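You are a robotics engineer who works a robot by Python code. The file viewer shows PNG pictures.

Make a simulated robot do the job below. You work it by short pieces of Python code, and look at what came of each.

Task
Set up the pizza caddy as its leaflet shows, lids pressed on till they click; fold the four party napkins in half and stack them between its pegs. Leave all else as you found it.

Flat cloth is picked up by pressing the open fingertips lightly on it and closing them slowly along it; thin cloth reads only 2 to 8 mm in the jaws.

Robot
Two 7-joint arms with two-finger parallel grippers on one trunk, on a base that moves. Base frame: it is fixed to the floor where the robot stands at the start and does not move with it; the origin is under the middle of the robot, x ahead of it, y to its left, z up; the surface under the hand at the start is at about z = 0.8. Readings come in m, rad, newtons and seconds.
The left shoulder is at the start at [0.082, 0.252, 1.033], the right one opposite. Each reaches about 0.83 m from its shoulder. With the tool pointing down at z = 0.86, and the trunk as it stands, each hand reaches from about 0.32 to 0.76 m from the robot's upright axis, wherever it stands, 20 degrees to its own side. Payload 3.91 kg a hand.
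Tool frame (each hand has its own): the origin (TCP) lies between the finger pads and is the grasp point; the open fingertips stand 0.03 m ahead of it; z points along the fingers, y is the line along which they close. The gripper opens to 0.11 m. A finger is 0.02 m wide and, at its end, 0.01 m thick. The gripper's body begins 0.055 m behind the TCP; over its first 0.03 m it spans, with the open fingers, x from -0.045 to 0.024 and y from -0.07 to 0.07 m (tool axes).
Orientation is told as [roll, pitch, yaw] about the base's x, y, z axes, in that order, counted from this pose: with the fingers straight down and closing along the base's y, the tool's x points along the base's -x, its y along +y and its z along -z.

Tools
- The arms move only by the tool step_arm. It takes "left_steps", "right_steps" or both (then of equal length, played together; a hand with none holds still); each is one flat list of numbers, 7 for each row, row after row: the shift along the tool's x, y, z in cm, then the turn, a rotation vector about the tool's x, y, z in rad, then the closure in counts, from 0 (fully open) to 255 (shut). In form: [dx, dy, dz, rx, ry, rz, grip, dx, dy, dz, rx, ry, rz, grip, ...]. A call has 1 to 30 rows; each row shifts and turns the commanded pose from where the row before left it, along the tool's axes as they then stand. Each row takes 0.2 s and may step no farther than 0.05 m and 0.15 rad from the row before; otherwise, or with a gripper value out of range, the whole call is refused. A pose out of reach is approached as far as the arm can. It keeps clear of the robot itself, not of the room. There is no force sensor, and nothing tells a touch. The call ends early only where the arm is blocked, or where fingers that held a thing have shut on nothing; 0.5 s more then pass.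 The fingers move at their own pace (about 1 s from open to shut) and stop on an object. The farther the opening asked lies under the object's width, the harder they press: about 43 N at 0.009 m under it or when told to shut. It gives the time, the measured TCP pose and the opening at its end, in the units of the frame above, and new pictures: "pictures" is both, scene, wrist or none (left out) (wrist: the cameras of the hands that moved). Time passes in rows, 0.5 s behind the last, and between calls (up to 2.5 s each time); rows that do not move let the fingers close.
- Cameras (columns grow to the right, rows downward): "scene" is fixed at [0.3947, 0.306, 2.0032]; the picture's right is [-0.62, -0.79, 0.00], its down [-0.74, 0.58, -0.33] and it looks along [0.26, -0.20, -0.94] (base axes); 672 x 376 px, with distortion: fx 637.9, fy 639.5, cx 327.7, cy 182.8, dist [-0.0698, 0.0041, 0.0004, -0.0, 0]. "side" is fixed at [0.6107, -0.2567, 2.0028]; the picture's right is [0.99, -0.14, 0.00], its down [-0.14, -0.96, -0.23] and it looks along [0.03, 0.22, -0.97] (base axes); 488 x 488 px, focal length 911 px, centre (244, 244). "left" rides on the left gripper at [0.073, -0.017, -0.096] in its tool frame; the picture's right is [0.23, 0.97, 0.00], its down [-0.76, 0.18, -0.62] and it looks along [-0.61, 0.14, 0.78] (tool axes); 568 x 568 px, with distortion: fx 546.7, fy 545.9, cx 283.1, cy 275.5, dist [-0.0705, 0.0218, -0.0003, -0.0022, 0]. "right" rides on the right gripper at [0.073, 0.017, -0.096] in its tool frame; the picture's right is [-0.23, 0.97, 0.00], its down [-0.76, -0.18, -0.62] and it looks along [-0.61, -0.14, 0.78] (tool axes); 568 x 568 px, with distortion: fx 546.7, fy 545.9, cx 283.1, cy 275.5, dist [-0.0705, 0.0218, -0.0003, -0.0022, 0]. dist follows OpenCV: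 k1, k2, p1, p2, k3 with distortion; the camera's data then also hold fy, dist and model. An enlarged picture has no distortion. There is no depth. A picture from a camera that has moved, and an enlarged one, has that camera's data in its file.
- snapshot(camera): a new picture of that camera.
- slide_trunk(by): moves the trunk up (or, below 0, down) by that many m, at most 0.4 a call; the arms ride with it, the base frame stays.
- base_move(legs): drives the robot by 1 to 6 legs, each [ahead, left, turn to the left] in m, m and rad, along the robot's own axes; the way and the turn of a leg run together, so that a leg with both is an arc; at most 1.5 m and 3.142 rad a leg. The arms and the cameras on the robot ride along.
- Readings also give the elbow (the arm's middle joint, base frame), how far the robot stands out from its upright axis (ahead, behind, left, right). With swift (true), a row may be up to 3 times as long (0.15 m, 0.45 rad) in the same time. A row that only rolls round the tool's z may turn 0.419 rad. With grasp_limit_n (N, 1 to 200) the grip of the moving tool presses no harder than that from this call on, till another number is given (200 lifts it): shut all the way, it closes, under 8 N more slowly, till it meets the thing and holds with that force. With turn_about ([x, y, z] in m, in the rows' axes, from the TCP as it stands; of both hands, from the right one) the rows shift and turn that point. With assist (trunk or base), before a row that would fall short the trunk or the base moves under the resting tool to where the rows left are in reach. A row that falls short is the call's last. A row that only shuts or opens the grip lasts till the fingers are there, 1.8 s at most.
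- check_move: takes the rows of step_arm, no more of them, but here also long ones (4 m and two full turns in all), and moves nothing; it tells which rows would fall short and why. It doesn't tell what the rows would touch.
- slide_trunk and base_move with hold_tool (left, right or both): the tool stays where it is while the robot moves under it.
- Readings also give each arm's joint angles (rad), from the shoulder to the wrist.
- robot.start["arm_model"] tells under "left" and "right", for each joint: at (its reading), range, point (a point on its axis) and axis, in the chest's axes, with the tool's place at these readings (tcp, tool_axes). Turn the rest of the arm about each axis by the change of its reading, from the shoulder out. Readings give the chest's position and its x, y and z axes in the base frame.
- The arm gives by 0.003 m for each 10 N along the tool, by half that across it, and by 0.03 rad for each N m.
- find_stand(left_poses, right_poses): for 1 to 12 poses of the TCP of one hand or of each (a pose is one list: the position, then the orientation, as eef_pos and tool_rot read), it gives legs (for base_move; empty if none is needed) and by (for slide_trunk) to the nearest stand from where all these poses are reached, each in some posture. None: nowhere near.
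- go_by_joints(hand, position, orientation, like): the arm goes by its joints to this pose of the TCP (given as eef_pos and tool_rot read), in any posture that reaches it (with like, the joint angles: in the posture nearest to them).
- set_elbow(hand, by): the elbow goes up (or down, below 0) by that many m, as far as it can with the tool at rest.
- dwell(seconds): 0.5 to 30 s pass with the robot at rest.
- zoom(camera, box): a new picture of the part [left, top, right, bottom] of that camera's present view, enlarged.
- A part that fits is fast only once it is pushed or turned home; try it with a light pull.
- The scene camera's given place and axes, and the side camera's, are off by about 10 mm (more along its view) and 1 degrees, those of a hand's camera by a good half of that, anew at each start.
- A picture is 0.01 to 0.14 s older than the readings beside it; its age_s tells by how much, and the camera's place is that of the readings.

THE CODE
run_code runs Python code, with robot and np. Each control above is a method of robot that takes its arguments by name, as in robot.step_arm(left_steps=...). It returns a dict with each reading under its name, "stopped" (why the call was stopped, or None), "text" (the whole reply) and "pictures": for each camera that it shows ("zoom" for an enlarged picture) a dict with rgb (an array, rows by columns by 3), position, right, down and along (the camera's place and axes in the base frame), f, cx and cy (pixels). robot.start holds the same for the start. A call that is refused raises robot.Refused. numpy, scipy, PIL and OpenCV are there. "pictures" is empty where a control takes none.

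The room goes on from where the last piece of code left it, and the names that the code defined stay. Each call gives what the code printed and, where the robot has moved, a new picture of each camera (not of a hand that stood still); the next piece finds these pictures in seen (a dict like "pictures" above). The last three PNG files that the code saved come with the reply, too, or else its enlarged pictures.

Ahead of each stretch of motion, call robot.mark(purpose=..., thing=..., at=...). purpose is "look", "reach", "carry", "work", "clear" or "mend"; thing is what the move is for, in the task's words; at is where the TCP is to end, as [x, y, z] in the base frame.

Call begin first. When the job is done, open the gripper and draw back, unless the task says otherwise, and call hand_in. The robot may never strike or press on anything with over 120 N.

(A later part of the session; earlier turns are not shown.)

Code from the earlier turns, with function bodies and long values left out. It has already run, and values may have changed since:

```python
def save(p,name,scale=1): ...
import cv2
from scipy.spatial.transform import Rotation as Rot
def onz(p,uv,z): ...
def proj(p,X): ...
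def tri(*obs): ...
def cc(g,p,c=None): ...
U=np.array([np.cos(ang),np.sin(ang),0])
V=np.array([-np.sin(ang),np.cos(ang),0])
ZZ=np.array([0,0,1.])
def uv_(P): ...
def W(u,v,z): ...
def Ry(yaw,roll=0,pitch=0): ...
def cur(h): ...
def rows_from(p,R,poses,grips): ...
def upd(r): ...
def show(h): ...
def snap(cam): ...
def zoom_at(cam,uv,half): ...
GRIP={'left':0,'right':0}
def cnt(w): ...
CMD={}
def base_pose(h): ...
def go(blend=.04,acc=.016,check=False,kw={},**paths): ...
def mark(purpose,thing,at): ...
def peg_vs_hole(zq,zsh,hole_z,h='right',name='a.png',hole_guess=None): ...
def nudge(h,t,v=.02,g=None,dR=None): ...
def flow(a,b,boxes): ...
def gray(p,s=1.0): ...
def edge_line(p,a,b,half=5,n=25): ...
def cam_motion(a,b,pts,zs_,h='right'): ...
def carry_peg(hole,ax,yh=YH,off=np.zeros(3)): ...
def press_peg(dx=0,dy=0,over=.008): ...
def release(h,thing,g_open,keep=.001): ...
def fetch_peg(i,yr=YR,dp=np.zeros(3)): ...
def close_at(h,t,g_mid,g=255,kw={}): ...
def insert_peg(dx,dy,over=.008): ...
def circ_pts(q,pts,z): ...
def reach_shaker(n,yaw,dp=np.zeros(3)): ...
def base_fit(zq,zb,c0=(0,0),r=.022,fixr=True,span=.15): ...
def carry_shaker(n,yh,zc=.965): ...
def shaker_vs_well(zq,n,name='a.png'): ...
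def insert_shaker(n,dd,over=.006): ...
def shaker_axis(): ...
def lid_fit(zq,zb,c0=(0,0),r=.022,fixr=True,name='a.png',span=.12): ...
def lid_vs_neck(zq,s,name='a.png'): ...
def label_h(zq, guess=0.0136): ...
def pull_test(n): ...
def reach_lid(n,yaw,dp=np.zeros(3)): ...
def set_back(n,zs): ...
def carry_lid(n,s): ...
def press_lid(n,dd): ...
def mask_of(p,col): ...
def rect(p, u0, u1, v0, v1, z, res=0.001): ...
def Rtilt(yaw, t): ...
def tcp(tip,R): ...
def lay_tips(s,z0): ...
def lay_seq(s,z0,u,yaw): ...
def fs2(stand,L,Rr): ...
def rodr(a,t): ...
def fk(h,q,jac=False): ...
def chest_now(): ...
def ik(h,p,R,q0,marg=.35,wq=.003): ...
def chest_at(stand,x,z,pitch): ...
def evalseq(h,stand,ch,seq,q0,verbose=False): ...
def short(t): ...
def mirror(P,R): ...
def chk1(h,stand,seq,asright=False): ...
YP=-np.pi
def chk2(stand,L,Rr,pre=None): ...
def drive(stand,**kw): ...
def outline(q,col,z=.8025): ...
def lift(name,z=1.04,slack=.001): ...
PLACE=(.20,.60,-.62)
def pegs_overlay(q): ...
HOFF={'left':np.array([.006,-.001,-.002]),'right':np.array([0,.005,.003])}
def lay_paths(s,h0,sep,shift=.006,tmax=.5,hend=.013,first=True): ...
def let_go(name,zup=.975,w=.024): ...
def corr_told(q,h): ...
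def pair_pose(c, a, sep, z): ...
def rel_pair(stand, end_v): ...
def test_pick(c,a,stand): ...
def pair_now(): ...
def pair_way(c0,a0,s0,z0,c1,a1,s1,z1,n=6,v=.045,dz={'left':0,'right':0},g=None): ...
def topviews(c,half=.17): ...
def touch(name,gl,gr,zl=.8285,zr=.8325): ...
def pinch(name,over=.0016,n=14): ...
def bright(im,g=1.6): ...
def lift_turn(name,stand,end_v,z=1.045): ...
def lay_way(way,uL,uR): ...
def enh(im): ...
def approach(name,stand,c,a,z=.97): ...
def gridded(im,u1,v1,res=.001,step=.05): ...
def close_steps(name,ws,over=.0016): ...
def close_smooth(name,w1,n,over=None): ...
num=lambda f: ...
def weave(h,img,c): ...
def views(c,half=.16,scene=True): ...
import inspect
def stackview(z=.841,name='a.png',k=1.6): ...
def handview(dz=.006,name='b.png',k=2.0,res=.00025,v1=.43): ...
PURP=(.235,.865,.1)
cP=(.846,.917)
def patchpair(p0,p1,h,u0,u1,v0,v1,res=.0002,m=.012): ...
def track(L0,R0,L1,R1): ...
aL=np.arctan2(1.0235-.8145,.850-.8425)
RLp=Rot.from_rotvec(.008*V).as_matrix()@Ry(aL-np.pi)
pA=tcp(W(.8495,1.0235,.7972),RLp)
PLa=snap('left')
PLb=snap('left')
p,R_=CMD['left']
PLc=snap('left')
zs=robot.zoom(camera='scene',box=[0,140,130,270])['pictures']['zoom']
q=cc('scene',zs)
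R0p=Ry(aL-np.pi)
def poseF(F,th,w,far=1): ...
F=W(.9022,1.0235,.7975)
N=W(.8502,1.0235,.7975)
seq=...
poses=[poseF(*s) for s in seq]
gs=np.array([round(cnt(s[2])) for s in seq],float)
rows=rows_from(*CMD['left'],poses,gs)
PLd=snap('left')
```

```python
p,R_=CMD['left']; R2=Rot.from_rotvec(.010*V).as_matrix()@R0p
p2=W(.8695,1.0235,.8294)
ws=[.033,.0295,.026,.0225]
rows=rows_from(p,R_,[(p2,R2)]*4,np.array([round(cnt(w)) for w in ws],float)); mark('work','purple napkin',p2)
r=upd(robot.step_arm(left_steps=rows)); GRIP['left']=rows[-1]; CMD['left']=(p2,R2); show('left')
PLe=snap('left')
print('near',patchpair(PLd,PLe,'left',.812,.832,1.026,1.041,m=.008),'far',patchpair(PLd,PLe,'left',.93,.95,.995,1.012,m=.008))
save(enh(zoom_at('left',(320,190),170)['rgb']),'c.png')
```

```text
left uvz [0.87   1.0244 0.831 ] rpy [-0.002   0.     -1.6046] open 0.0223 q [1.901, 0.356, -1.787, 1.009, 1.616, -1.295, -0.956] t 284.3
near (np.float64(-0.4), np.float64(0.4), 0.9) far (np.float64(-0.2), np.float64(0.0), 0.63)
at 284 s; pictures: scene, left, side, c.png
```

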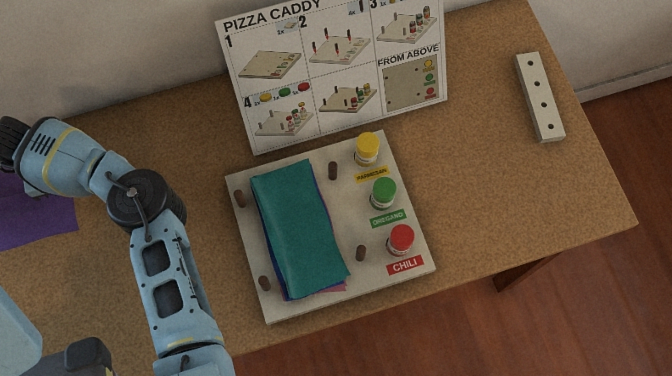

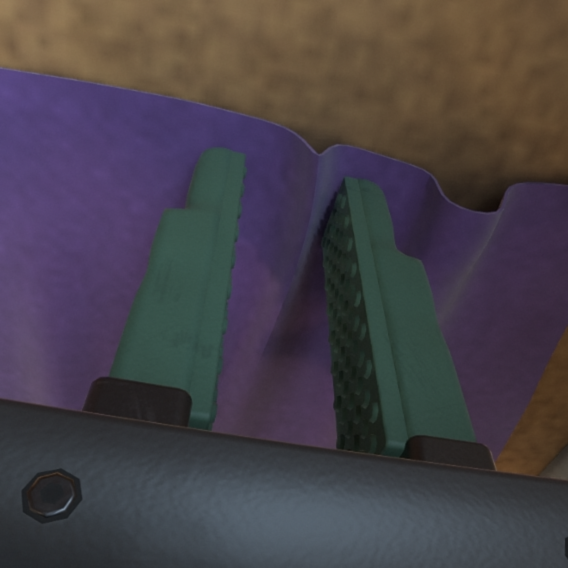

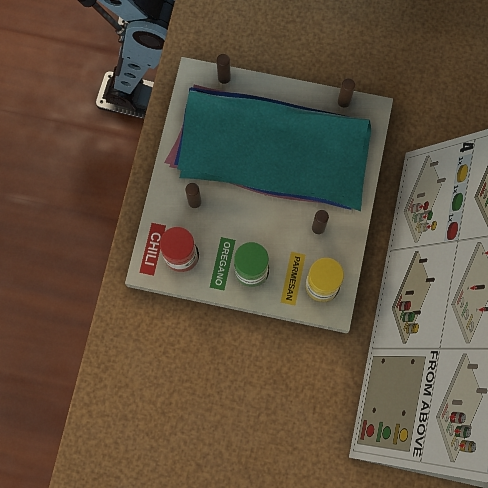

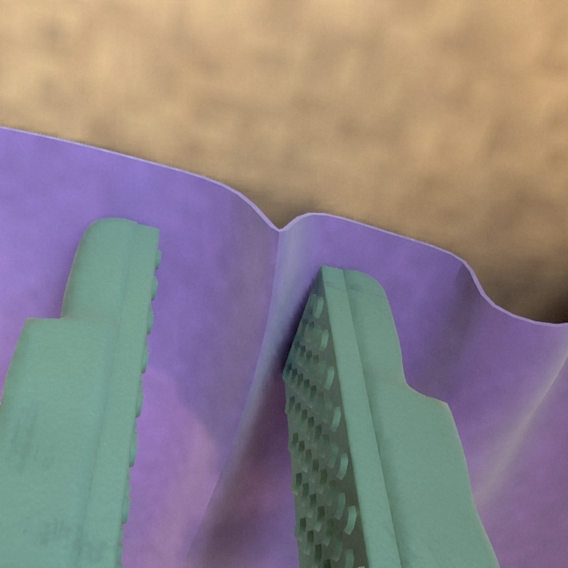

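```python
rows=[]
for w in(.019,.0155,.0122,0): rows+=[0,0,0,0,0,0,round(cnt(w))]
mark('work','purple napkin',CMD['left'][0]); r=upd(robot.step_arm(left_steps=rows)); GRIP['left']=255; show('left'); show('right')
PLf=snap('left')
print('near',patchpair(PLe,PLf,'left',.812,.832,1.026,1.041,m=.012),'far',patchpair(PLe,PLf,'left',.93,.95,.995,1.012,m=.012))
save(enh(zoom_at('left',(320,190),170)['rgb']),'c.png'); views(cP,half=.16)
zs=robot.zoom(camera='scene',box=[0,140,130,270])['pictures']['zoom']; q=cc('scene',zs); save(bright(gridded(rect(q,.68,1.0,.76,1.08,.803,.0006),1.0,1.08,.0006),1.6),'b.png')
```

```text
left uvz [0.8702 1.0245 0.8309] rpy [-0.003   0.002  -1.6026] open 0.0023 q [1.901, 0.354, -1.787, 1.005, 1.614, -1.299, -0.956] t 290.7
right uvz [0.8418 0.8155 0.8339] rpy [-0.012   0.     -1.6096] open 0.002 q [1.841, 0.047, -1.672, 0.908, -1.635, 1.384, -0.646] t 290.7
near (np.float64(1.0), np.float64(-0.2), 0.93) far (np.float64(0.4), np.float64(0.6), 0.73)
at 291 s; pictures: scene, left, side, c.png, a.png, b.png
```

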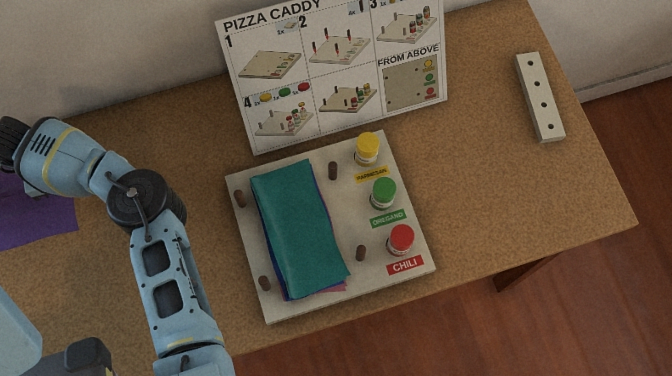

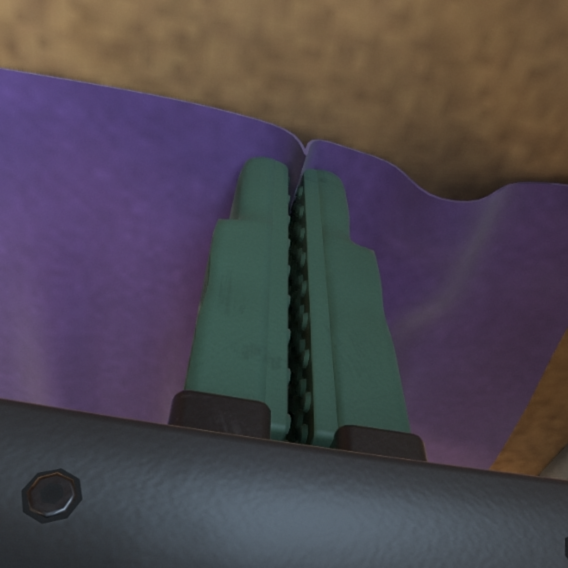

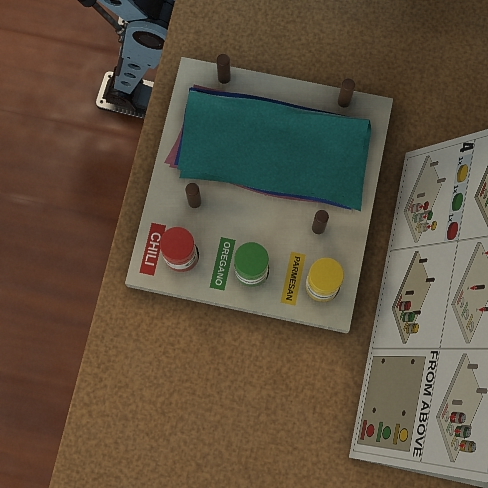

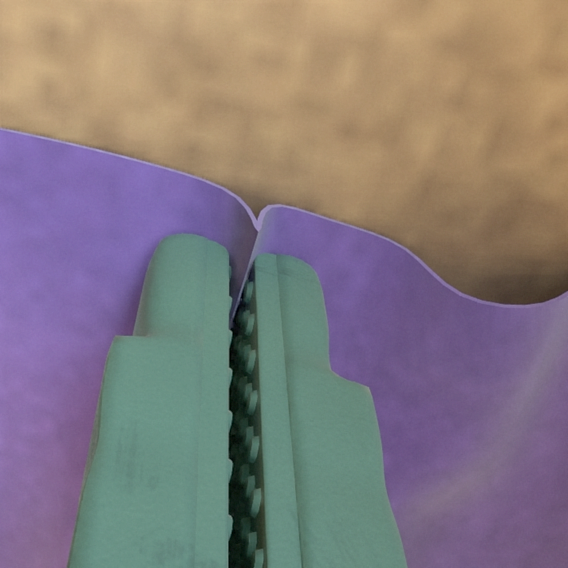

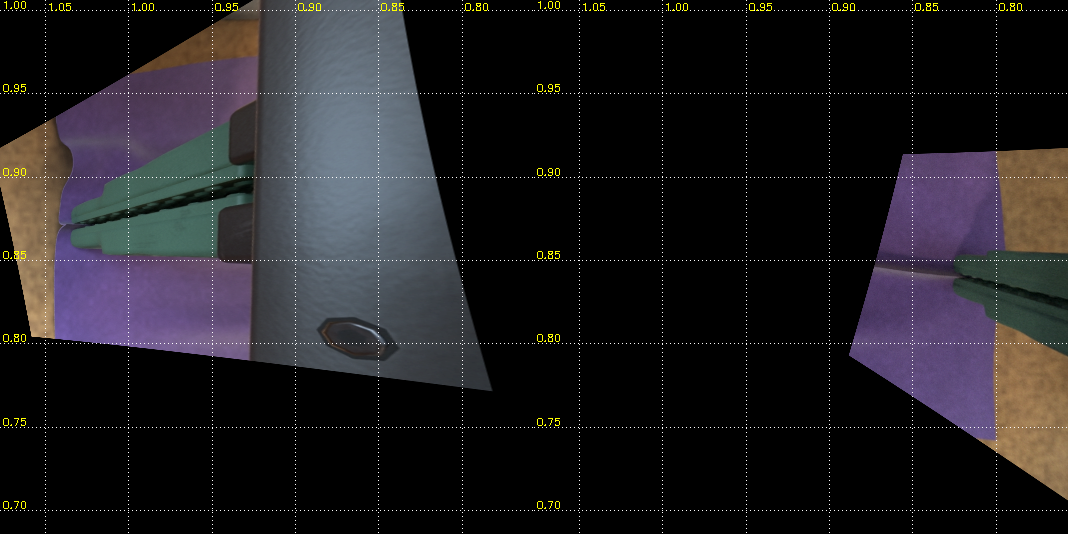

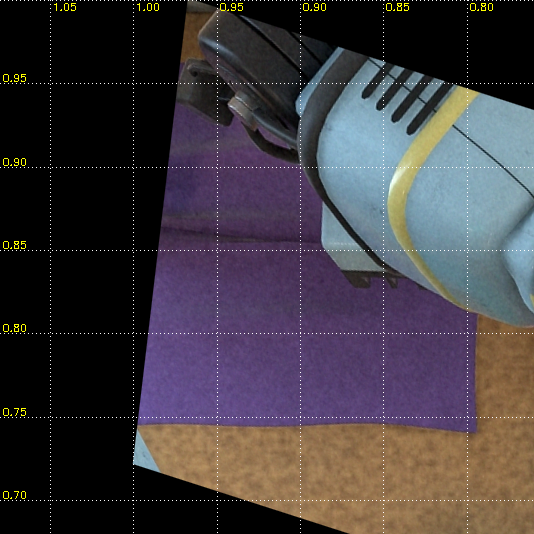

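```python
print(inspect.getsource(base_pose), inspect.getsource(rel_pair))
lift_turn('purple napkin',PURP,.37,z=1.055)
print(pair_now())
```

```text
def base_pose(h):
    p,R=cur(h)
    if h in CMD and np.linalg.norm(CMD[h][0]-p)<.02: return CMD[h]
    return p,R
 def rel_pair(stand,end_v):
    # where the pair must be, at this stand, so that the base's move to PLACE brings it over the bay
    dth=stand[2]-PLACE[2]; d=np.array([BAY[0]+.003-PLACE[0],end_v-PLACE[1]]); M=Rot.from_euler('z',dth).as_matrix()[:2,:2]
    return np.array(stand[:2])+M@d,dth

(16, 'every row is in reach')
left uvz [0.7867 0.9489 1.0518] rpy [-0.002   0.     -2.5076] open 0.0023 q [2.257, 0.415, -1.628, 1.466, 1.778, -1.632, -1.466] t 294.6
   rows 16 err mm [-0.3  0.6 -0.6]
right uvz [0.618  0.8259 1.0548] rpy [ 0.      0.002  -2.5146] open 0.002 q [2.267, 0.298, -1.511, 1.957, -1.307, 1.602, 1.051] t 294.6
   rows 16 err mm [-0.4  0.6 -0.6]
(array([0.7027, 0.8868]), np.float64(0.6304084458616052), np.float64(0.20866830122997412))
at 295 s; pictures: scene, right, left, side
```

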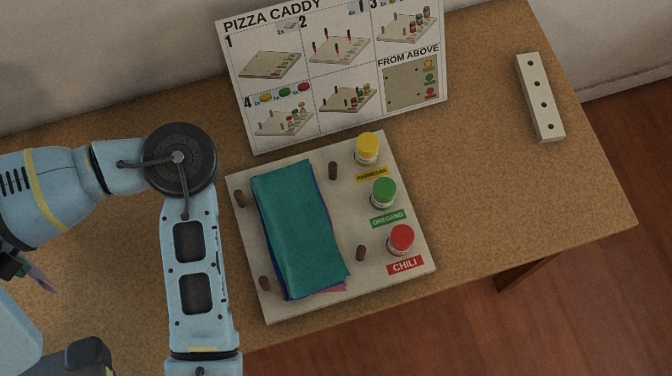

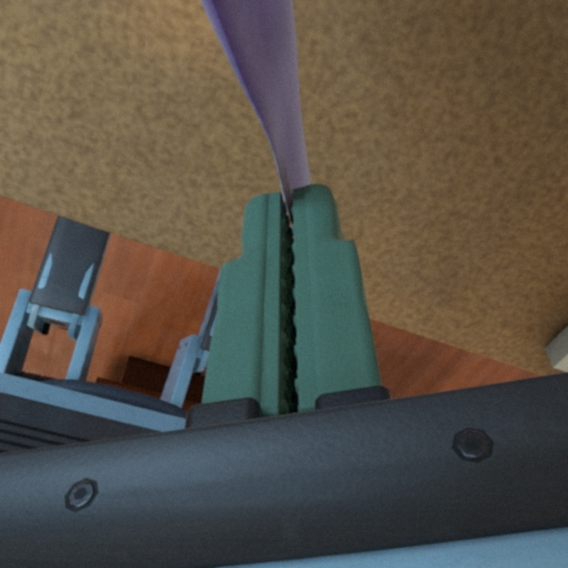

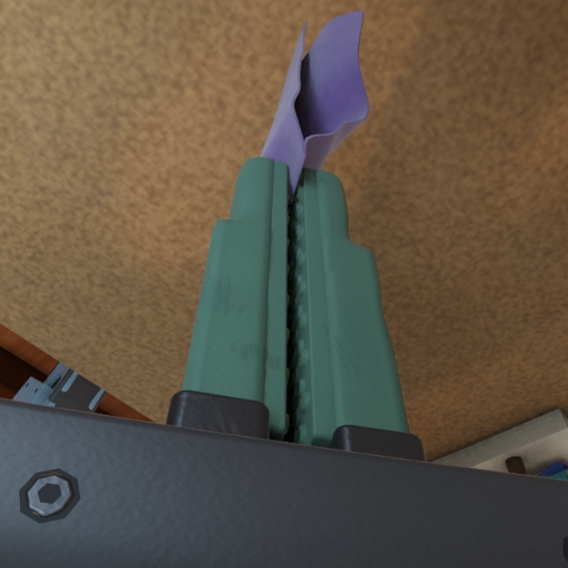

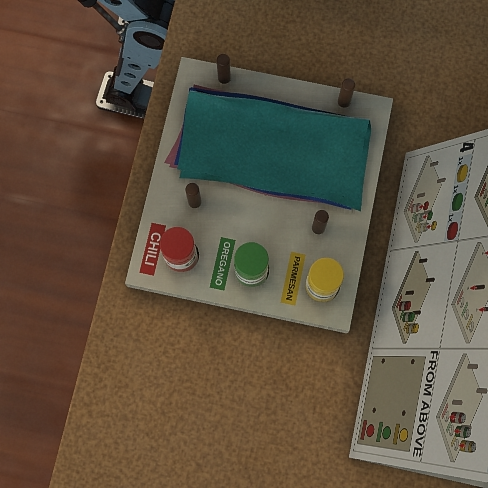

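```python
zS=robot.zoom(camera='scene',box=[205,150,455,310])['pictures']['zoom']; zD=robot.zoom(camera='side',box=[160,50,380,270])['pictures']['zoom']
save(enh(zS['rgb']),'a.png'); save(enh(zD['rgb']),'b.png')
mark('carry','purple napkin',W(.4967,.37,1.055))
r=drive(PLACE); print(pair_now())
zE=robot.zoom(camera='side',box=[150,50,410,260])['pictures']['zoom']; save(enh(zE['rgb']),'c.png')
```

```text
stand [0.199  0.6046] -0.621
left uvz [0.7089 0.3719 1.0517] rpy [-0.002   0.002   3.1454] open 0.0023 q [2.255, 0.415, -1.628, 1.466, 1.778, -1.632, -1.468] t 297.9
right uvz [0.4997 0.372  1.055 ] rpy [0.     0.004  3.1394] open 0.002 q [2.267, 0.298, -1.511, 1.957, -1.307, 1.602, 1.051] t 297.9
(array([0.6043, 0.372 ]), np.float64(-0.0006561833460568193), np.float64(0.20918819278343606))
at 298 s; pictures: scene, right, left, side, a.png, b.png, c.png
```

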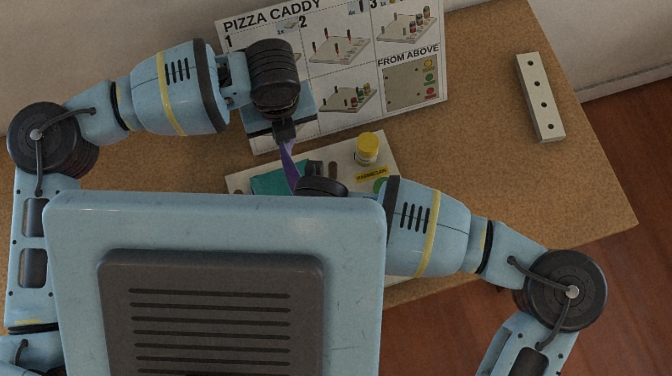

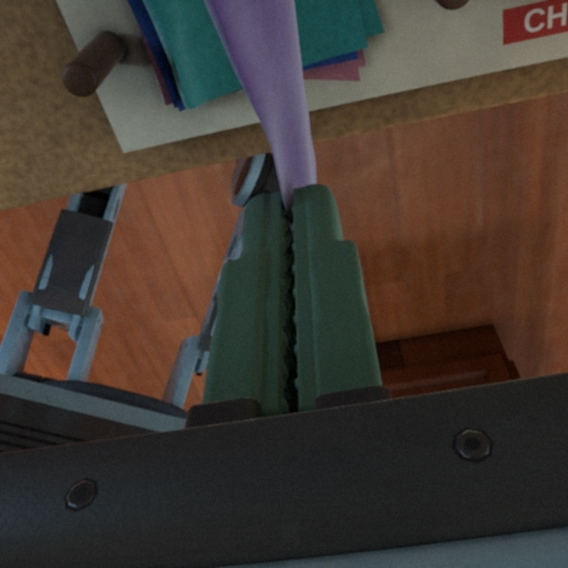

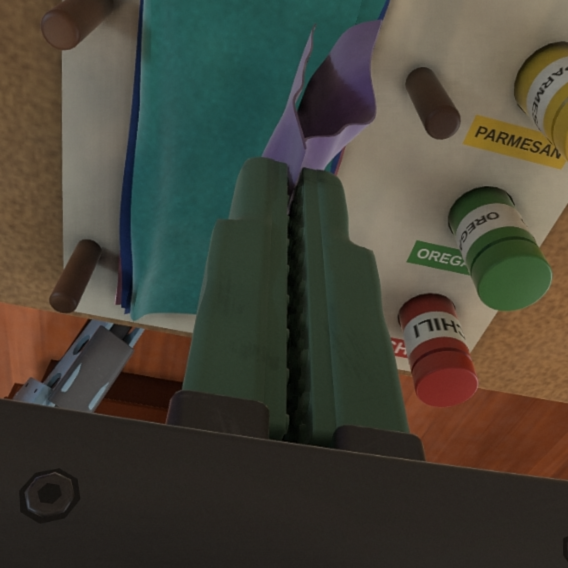

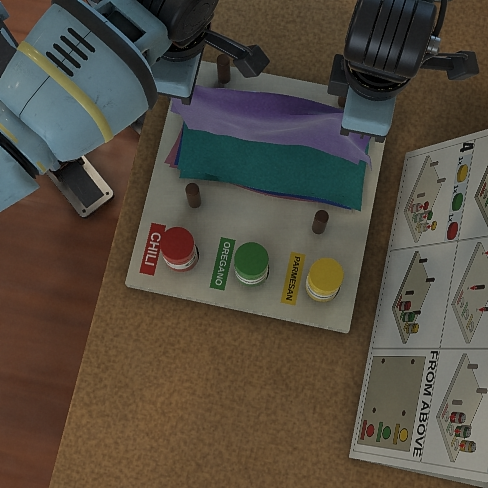

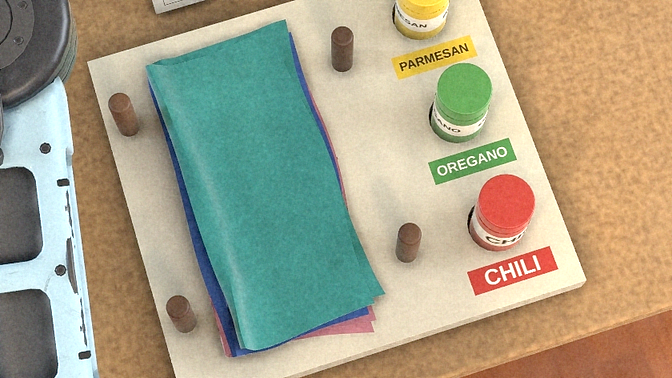

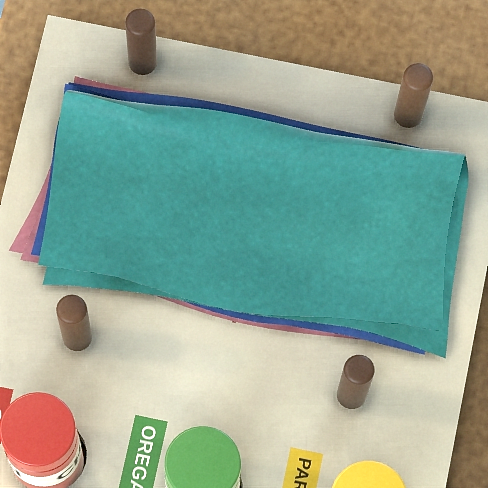

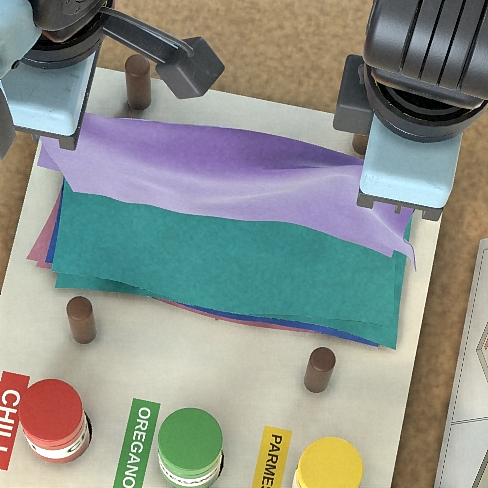

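```python
qS,qD=cc('scene',zS),cc('side',zD)
for n,a,b in[('teal fold near',(243,347),(65,93)),('teal fold far',(147,66),(466,156)),('teal low far corner',(285,20),(446,357)),('teal low near corner',(384,293),(43,285))]:
    X,e=tri((qS,a),(qD,b)); print(n,uv_(X),e)
za=robot.zoom(camera='side',box=[320,110,401,191])['pictures']['zoom']
zb=robot.zoom(camera='side',box=[150,70,231,151])['pictures']['zoom']
zl=robot.zoom(camera='left',box=[230,0,430,200])['pictures']['zoom']
save(enh(za['rgb']),'a.png'); save(enh(zb['rgb']),'b.png'); save(enh(zl['rgb']),'c.png')
```

```text
teal fold near [0.4778 0.4328 0.85  ] [0.0012, 0.0012]
teal fold far [0.724  0.4429 0.8483] [0.0005, 0.0005]
teal low far corner [0.7362 0.3215 0.8286] [0.0005, 0.0005]
teal low near corner [0.4889 0.3156 0.8299] [0.0004, 0.0004]
at 301 s; pictures: a.png, b.png, c.png
```

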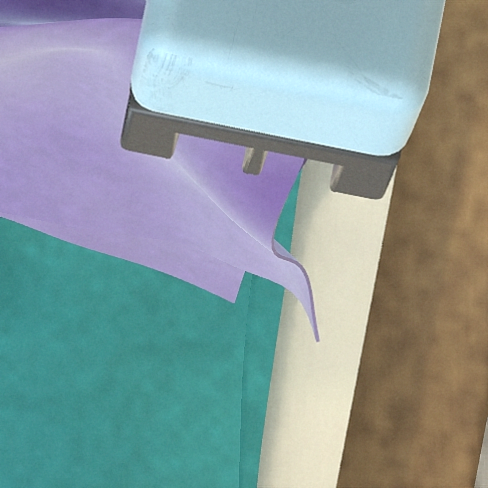

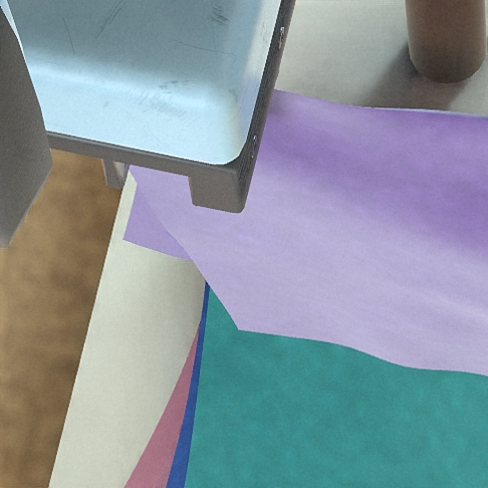

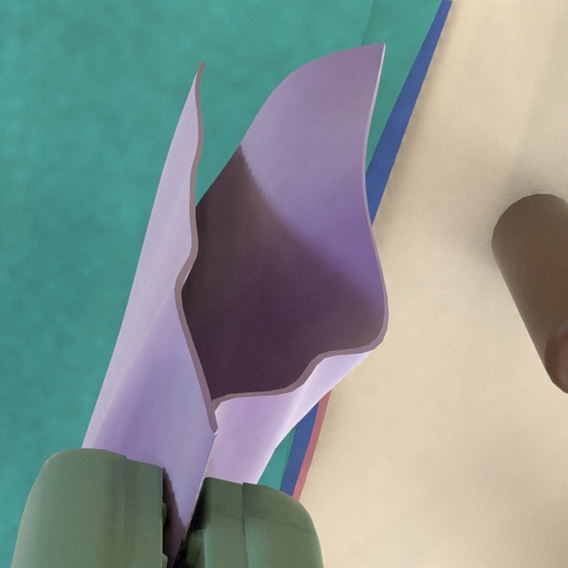

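```python
qa=cc('side',za); ql=corr_told(cc('left',zl),'left'); qb=cc('side',zb)
X,e=tri((qa,(318,341)),(ql,(383,44))); print('-v far corner',uv_(X),e)
X2,e=tri((qa,(235,302)),(ql,(202,63))); print('+v far corner',uv_(X2),e)
X3,e=tri((qa,(273,243)),(ql,(385,335))); print('-v edge bulge',uv_(X3),e)
for h in('left','right'): print(h,uv_(cur(h)[0]-W(*HOFF[h]))-[0,0,.03])
for z_ in(.90,.91,.92,.93):
    print(z_,'near +v',uv_(onz(qb,(124,239),z_)),'near -v',uv_(onz(qb,(239,329),z_)))
# can the left or right camera see the near corners?
for h in('left','right'):
    q=cc(h,snap(h)); print(h,proj(q,[W(.48,.37,.92),W(.50,.36,.905)]))
save(enh(robot.zoom(camera='scene',box=[260,120,340,200])['pictures']['zoom']['rgb']),'a.png')
```

```text
-v far corner [0.7326 0.3501 0.9326] [0.0008, 0.0008]
+v far corner [0.7164 0.3686 0.8948] [0.001, 0.001]
-v edge bulge [0.7161 0.3498 0.9858] [0.0014, 0.0014]
left [0.7029 0.3729 1.0237]
right [0.4997 0.367  1.022 ]
0.9 near +v [0.4664 0.3831 0.9   ] near -v [0.4951 0.3682 0.9   ]
0.91 near +v [0.4681 0.3794 0.91  ] near -v [0.4966 0.3646 0.91  ]
0.92 near +v [0.4698 0.3756 0.92  ] near -v [0.498 0.361 0.92 ]
0.93 near +v [0.4716 0.3719 0.93  ] near -v [0.4995 0.3574 0.93  ]
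left [[202.9295 414.218 ]
 [225.4088 379.63  ]]
right [[304.9172 128.6439]
 [316.3983  70.5629]]
at 301 s; pictures: a.png
```

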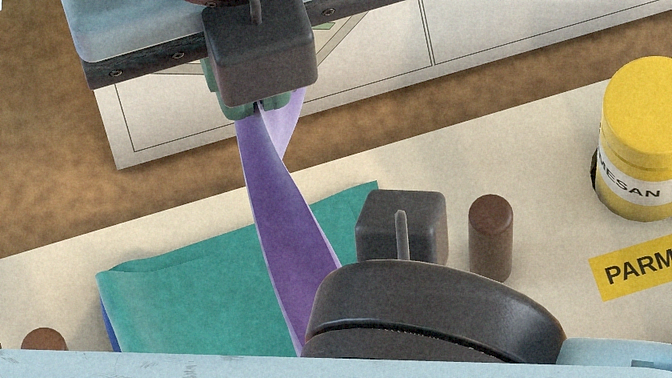

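```python
wl=[(.333,.162,.06,.03),(.333,.136,.10,.018),(.351,.102,.19,.018),(.391,.070,.33,.018),(.423,.039,.45,.014)]
wr=[(.328,.158,.06,.03),(.328,.131,.09,.018),(.334,.103,.18,.018),(.380,.067,.33,.018),(.423,.036,.45,.014)]
paths=dict(left=lay_way(wl,.7125,.504)['left'],right=lay_way(wr,.7125,.504)['right'])
k=go(check=True,blend=.012,acc=.007,**paths); print(k)
if 'every' in k[1]:
    mark('carry','purple napkin',paths['right'][-1][0]); go(blend=.012,acc=.007,**paths)
    stackview(z=.842)
```

```text
(16, 'every row is in reach')
left uvz [0.7128 0.4355 0.893 ] rpy [ 0.452  -0.002   3.1444] open 0.0023 q [1.922, 0.859, -1.693, 1.936, 1.36, -0.962, -1.396] t 305.0
   rows 16 err mm [0.3 0.2 0.3]
right uvz [0.5041 0.4398 0.8942] rpy [0.454  0.     3.1394] open 0.002 q [2.107, -0.175, -1.873, 1.826, -1.658, 1.689, 1.379] t 305.0
   rows 16 err mm [ 0.1 -0.2 -0.5]
at 305 s; pictures: scene, right, left, side, a.png
```

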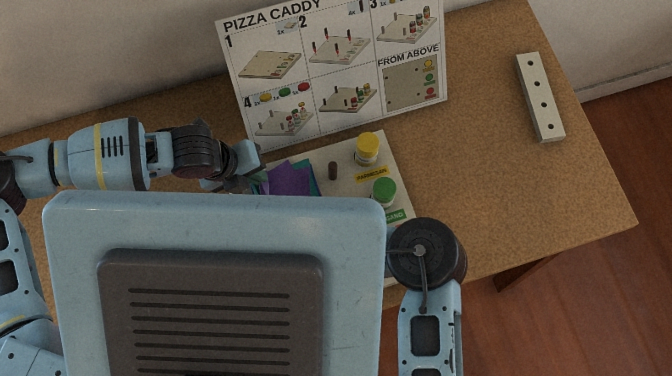

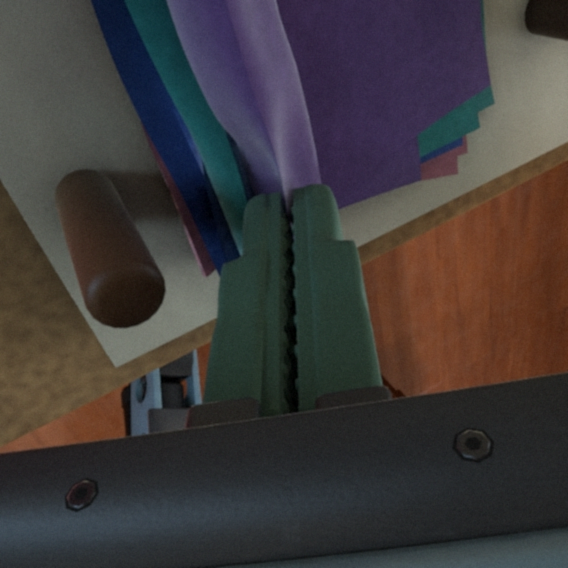

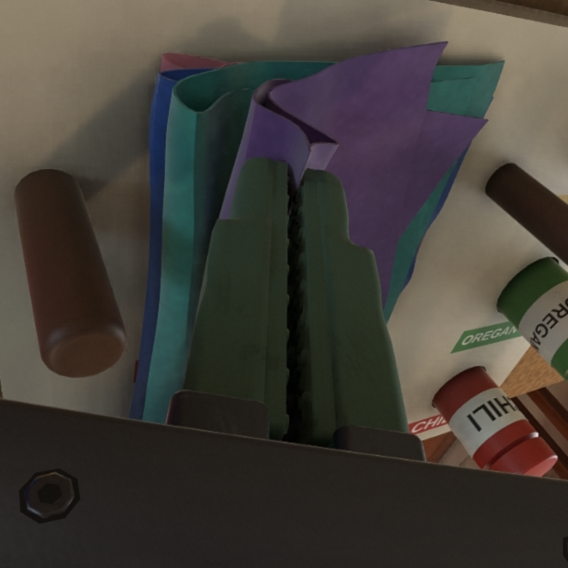

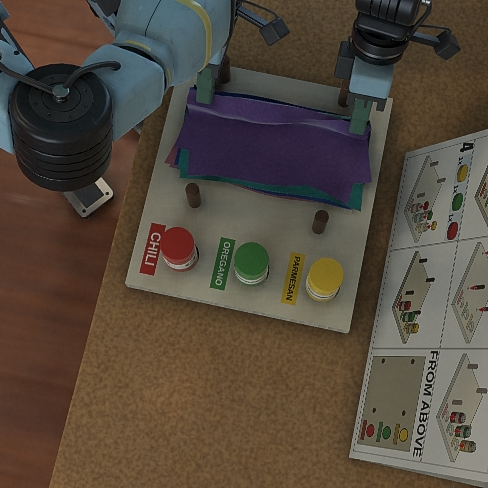

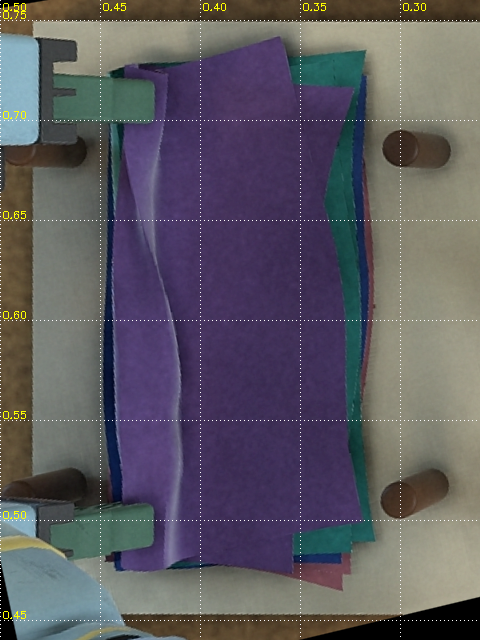

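```python
name='purple napkin'; w=.022
g=round(cnt(w)); rows={}; paths={}
for h,sg in(('left',1),('right',-1)):
    p,R_=CMD[h]; d=sg*.003*U+[0,0,.002]; rows[h+'_steps']=[*map(float,R_.T@d*100),0,0,0,g, *map(float,R_.T@d*50),0,0,0,g]; CMD[h]=(p+1.5*d,R_); GRIP[h]=g
mark('clear',name,W(.485,.41,.94)); upd(robot.step_arm(**rows))
for h,sg,u in(('left',1,.718),('right',-1,.485)):
    p,R_=CMD[h]; a=p-R_[:,2]*.028+sg*.006*U
    paths[h]=[(a,R_,None,.014),(W(u,.42,.94),Ry(YP),None,.025)]
go(blend=.012,acc=.012,**paths)
stackview(z=.840)
```

```text
left uvz [0.7179 0.4198 0.9403] rpy [-0.002  -0.002   3.1424] open 0.0223 q [2.1, 0.572, -1.728, 1.658, 1.628, -1.452, -1.442] t 308.0
   rows 9 err mm [-0.1 -0.2  0.3]
right uvz [0.4846 0.4203 0.9399] rpy [0.     0.002  3.1444] open 0.022 q [2.053, 0.19, -1.651, 2.044, -1.578, 1.491, 1.23] t 308.0
   rows 9 err mm [-0.4  0.3 -0.1]
at 308 s; pictures: scene, right, left, side, a.png
```

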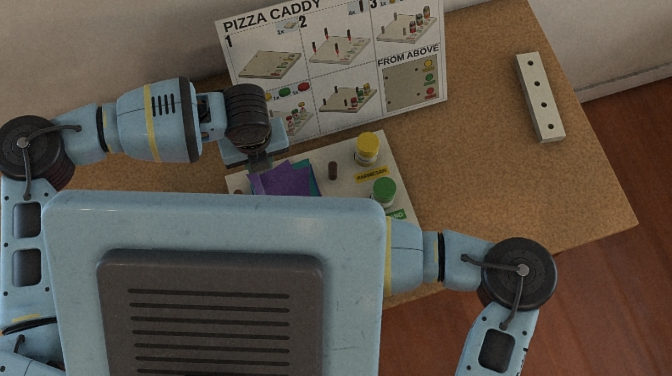

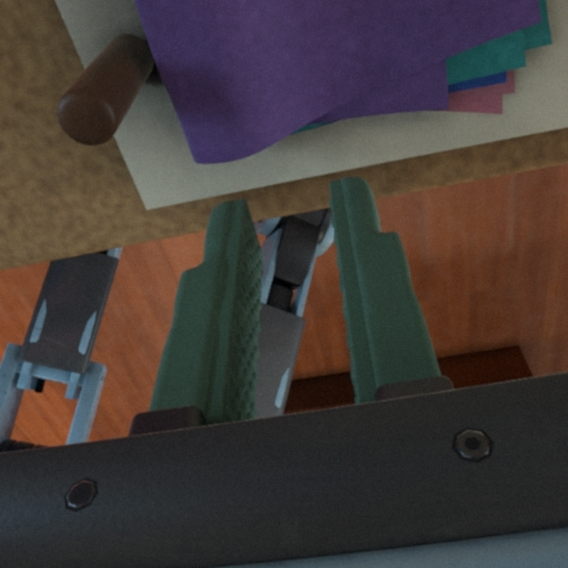

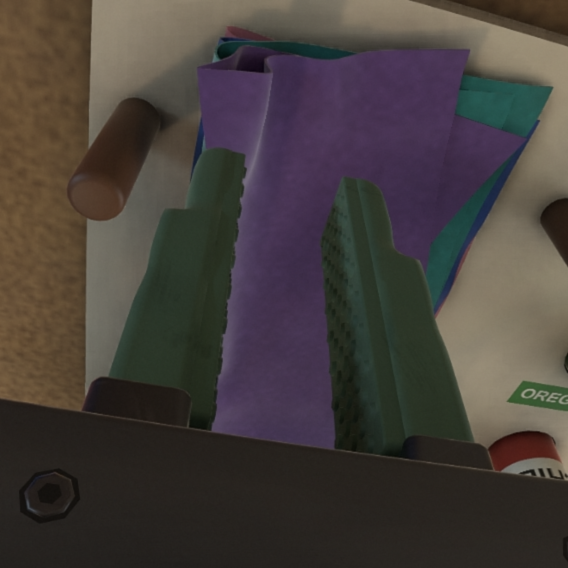

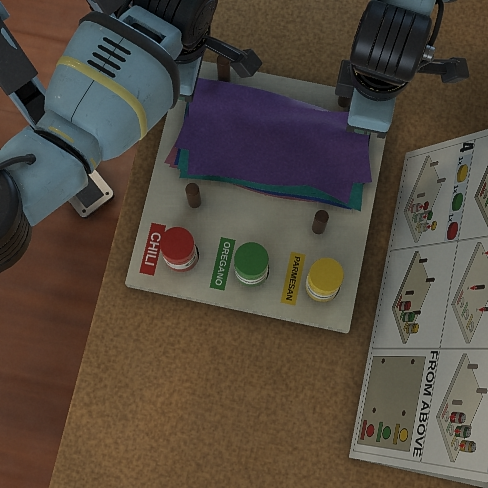

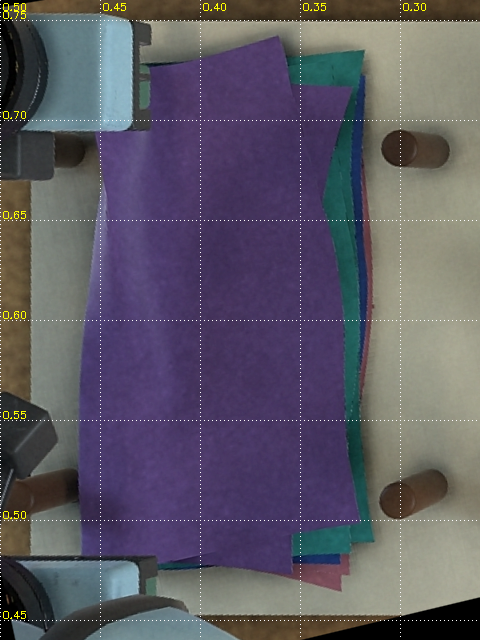

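```python
def endview(h,dz=.007,res=.00022,name='b.png',k=2.0):
    u0,u1=(.66,.77) if h=='left' else (.45,.56)
    q=cc(h,snap(h)); z=.8287+dz+HOFF[h][2]
    save(bright(gridded(rect(q,u0,u1,.295,.485,z,res),u1,.485,res,.02),k),name)
endview('right',name='a.png'); endview('left',name='b.png')
zl=robot.zoom(camera='left',box=[170,0,370,200])['pictures']['zoom']; save(enh(zl['rgb']),'c.png')
```

```text
at 308 s; pictures: a.png, b.png, c.png
```

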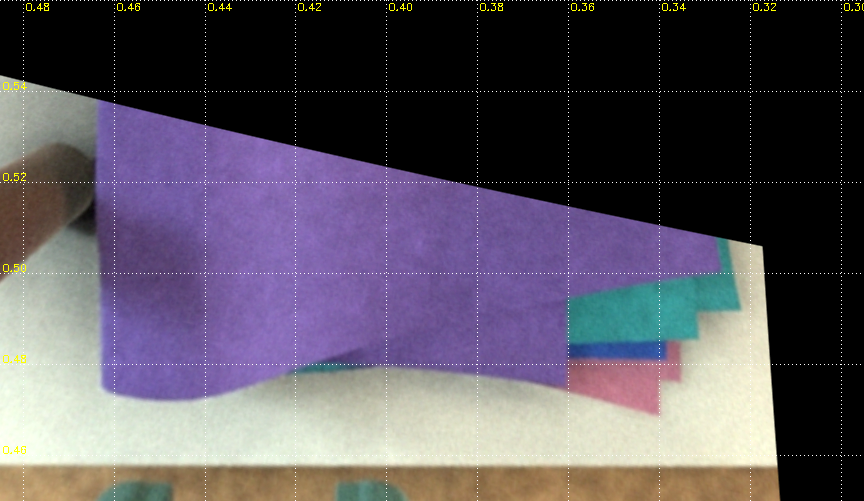

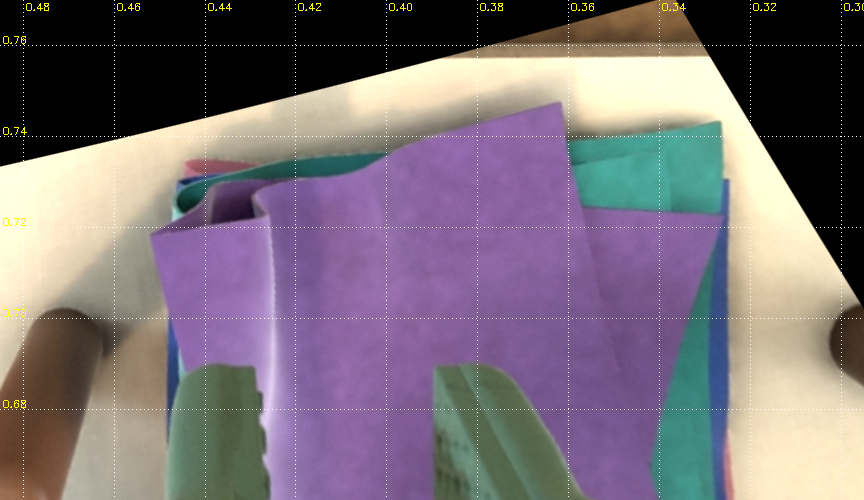

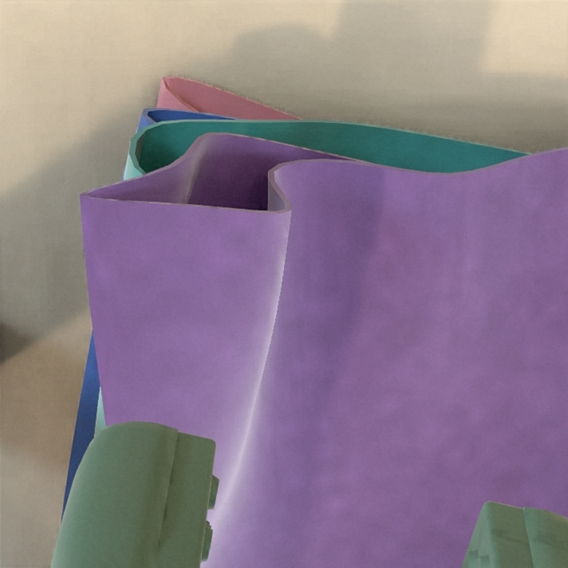

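```python
def poseA(A,phi,t,w):
    R_=Rot.from_euler('z',phi).as_matrix()@Rtilt(YP,-t)
    d=(np.sin(phi)*U-np.cos(phi)*V)*np.cos(t)-np.sin(t)*ZZ
    return tcp(np.array(A)-d*w/2,R_),R_
phiR=.49; AR=W(.4997,.330,.8295)
pR,RR=poseA(AR+[0,0,.022],phiR,.04,.042)
pL=W(.702,.412,.892)
paths=dict(left=[(pL,Ry(YP),255,.025)],right=[(pR,RR,cnt(.042),.025)])
k=go(check=True,blend=.006,acc=.01,**paths); print(k)
mark('mend','purple napkin',pR); go(blend=.006,acc=.01,**paths)
def fingers_on(im,h,A,phi,w,u1,v1,res,off):
    d=np.array([np.sin(phi),-np.cos(phi)]); e=np.array([np.cos(phi),np.sin(phi)]); a=uv_(A)[:2]+off
    for p0,sg in((a,1),(a-d*w,-1)):
        P=np.array([p0-.01*e,p0+.01*e,p0+.01*e+sg*.008*d,p0-.01*e+sg*.008*d]); px=np.c_[(v1-P[:,1])/res,(u1-P[:,0])/res]
        cv2.polylines(im,[px.round().astype(np.int32)],True,(255,0,0),1)
    return im
def abview(h,A,phi,w,dz=.005,name='b.png',res=.0002,off=(0,0)):
    u0,u1=(.675,.775) if h=='left' else (.45,.55); v1=.43
    q=cc(h,snap(h)); z=.8287+dz+HOFF[h][2]
    save(fingers_on(np.ascontiguousarray(bright(gridded(rect(q,u0,u1,.29,v1,z,res),u1,v1,res,.02),2.0)),h,A,phi,w,u1,v1,res,np.array(off)),name)
abview('right',AR,phiR,.042,off=(-.002,0))
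```

```text
(9, 'every row is in reach')
left uvz [0.7017 0.4118 0.8918] rpy [-0.005  -0.002   3.1424] open 0.0 q [2.014, 0.532, -1.756, 1.658, 1.55, -1.389, -1.393] t 310.2
   rows 9 err mm [-0.3 -0.2 -0.2]
right uvz [0.4902 0.3475 0.8825] rpy [-0.044   0.002  -2.6546] open 0.0418 q [1.96, 0.377, -1.74, 1.997, -1.667, 1.398, 0.518] t 310.2
   rows 9 err mm [-0.1  0.1  0.2]
at 310 s; pictures: scene, right, left, side, b.png
```

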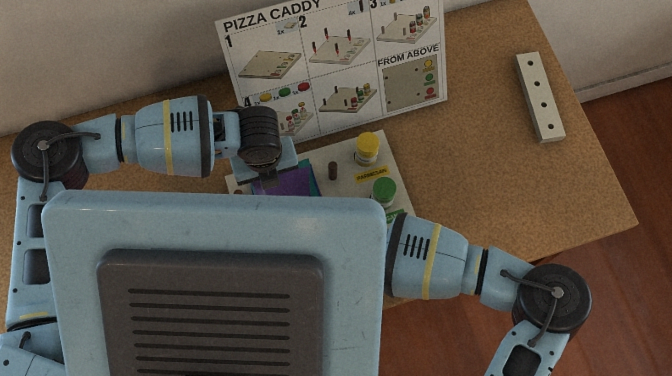

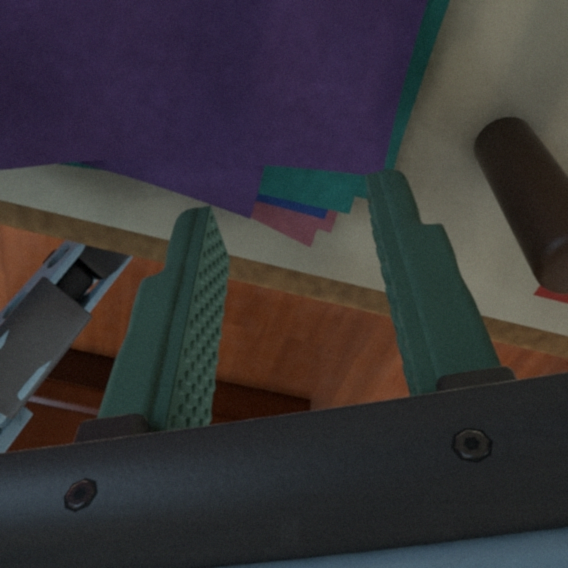

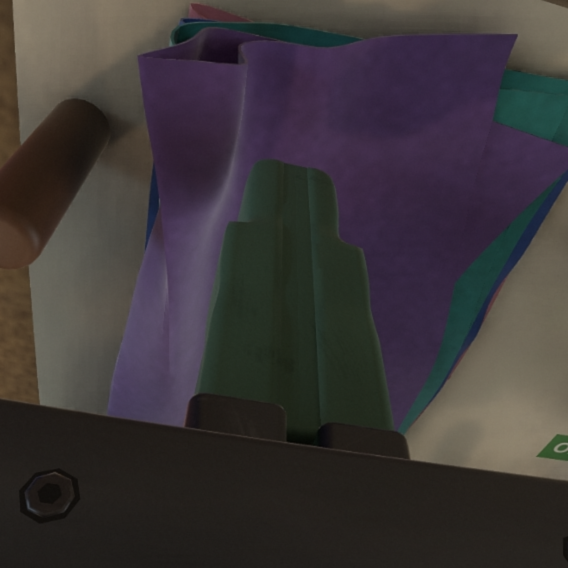

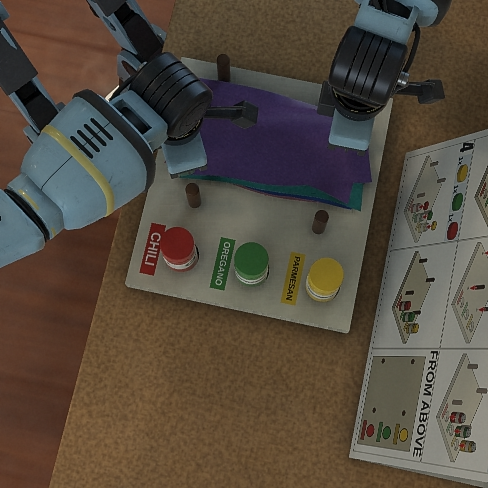

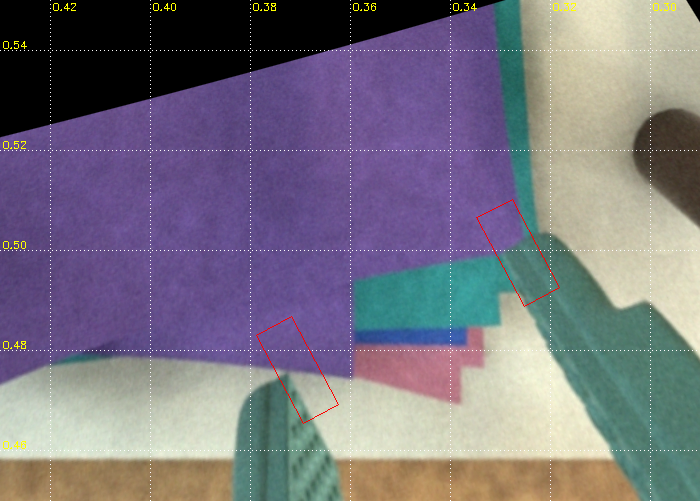

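```python
AR=W(.5012,.3305,.8295); pR,RR=poseA(AR,phiR,.04,.042); pL=W(.702,.412,.8595)
mark('mend','purple napkin',pR)
go(left=[(pL+[0,0,.01],Ry(YP),None,.012),(pL,Ry(YP),None,.006)],right=[(pR+[0,0,.01],RR,None,.01),(pR,RR,None,.006)],blend=.004,acc=.008)
abview('right',AR,phiR,.042,dz=.003,off=(-.002,0))
```

```text
left uvz [0.7014 0.4118 0.8613] rpy [-0.004   0.      3.1424] open 0.0 q [1.976, 0.52, -1.792, 1.634, 1.515, -1.333, -1.395] t 311.5
   rows 5 err mm [-0.6 -0.2  1.8]
right uvz [0.4915 0.3484 0.8648] rpy [-0.038   0.006  -2.6536] open 0.0418 q [1.929, 0.368, -1.761, 1.977, -1.709, 1.377, 0.518] t 311.5
   rows 5 err mm [-0.4  0.5  4.5]
at 312 s; pictures: scene, right, left, side, b.png
```

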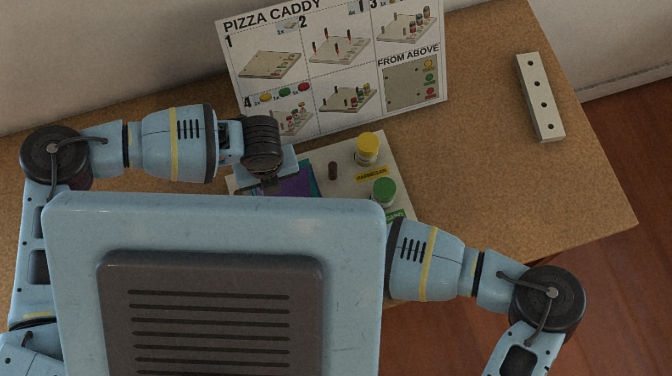

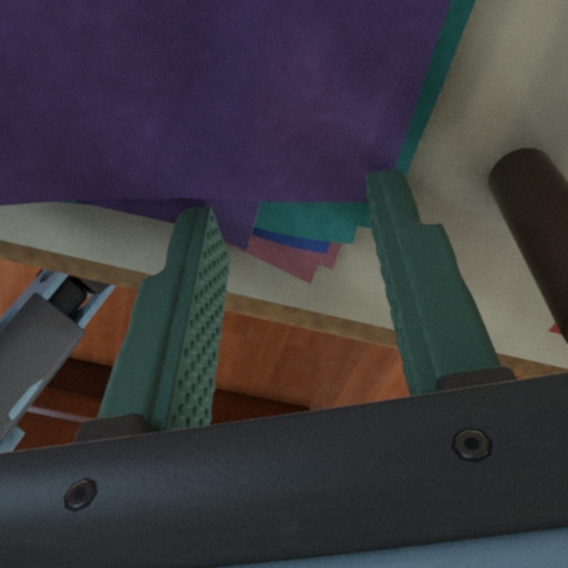

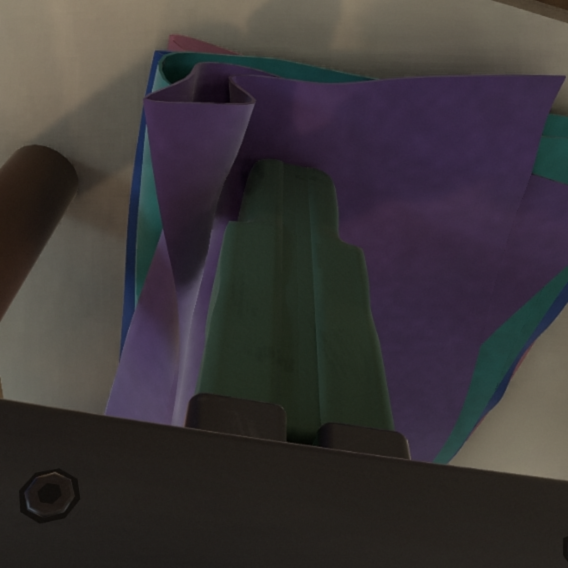

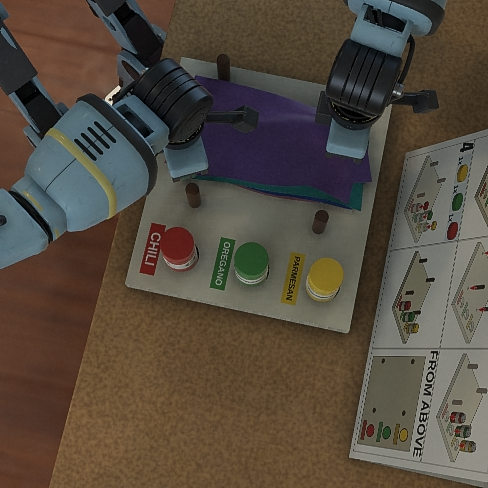

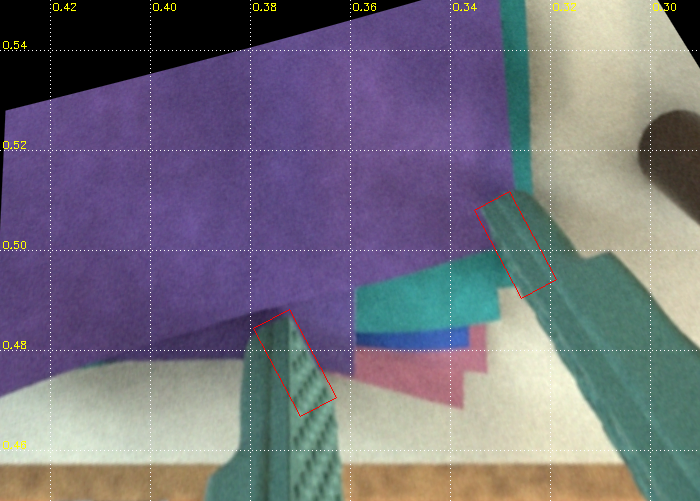

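```python
def ab_move(h,A,phi,seq):
    poses=[poseA(A,phi,t,w) for t,w in seq]; gs=np.array([round(cnt(w)) for t,w in seq],float)
    rows=rows_from(*CMD[h],poses,gs); mark('mend','purple napkin',poses[-1][0])
    r=upd(robot.step_arm(**{h+'_steps':rows})); CMD[h]=poses[-1]; GRIP[h]=gs[-1]; show(h)
ab_move('right',AR+W(0,-.0005,.0005),phiR,[(.045,.0385),(.05,.035),(.058,.0315)])
abview('right',AR,phiR,.0315,dz=.003,off=(-.002,0))
```

```text
right uvz [0.4948 0.3433 0.8648] rpy [-0.056   0.003  -2.6486] open 0.0307 q [1.927, 0.379, -1.754, 1.957, -1.688, 1.374, 0.478] t 312.7
at 313 s; pictures: scene, right, side, b.png
```

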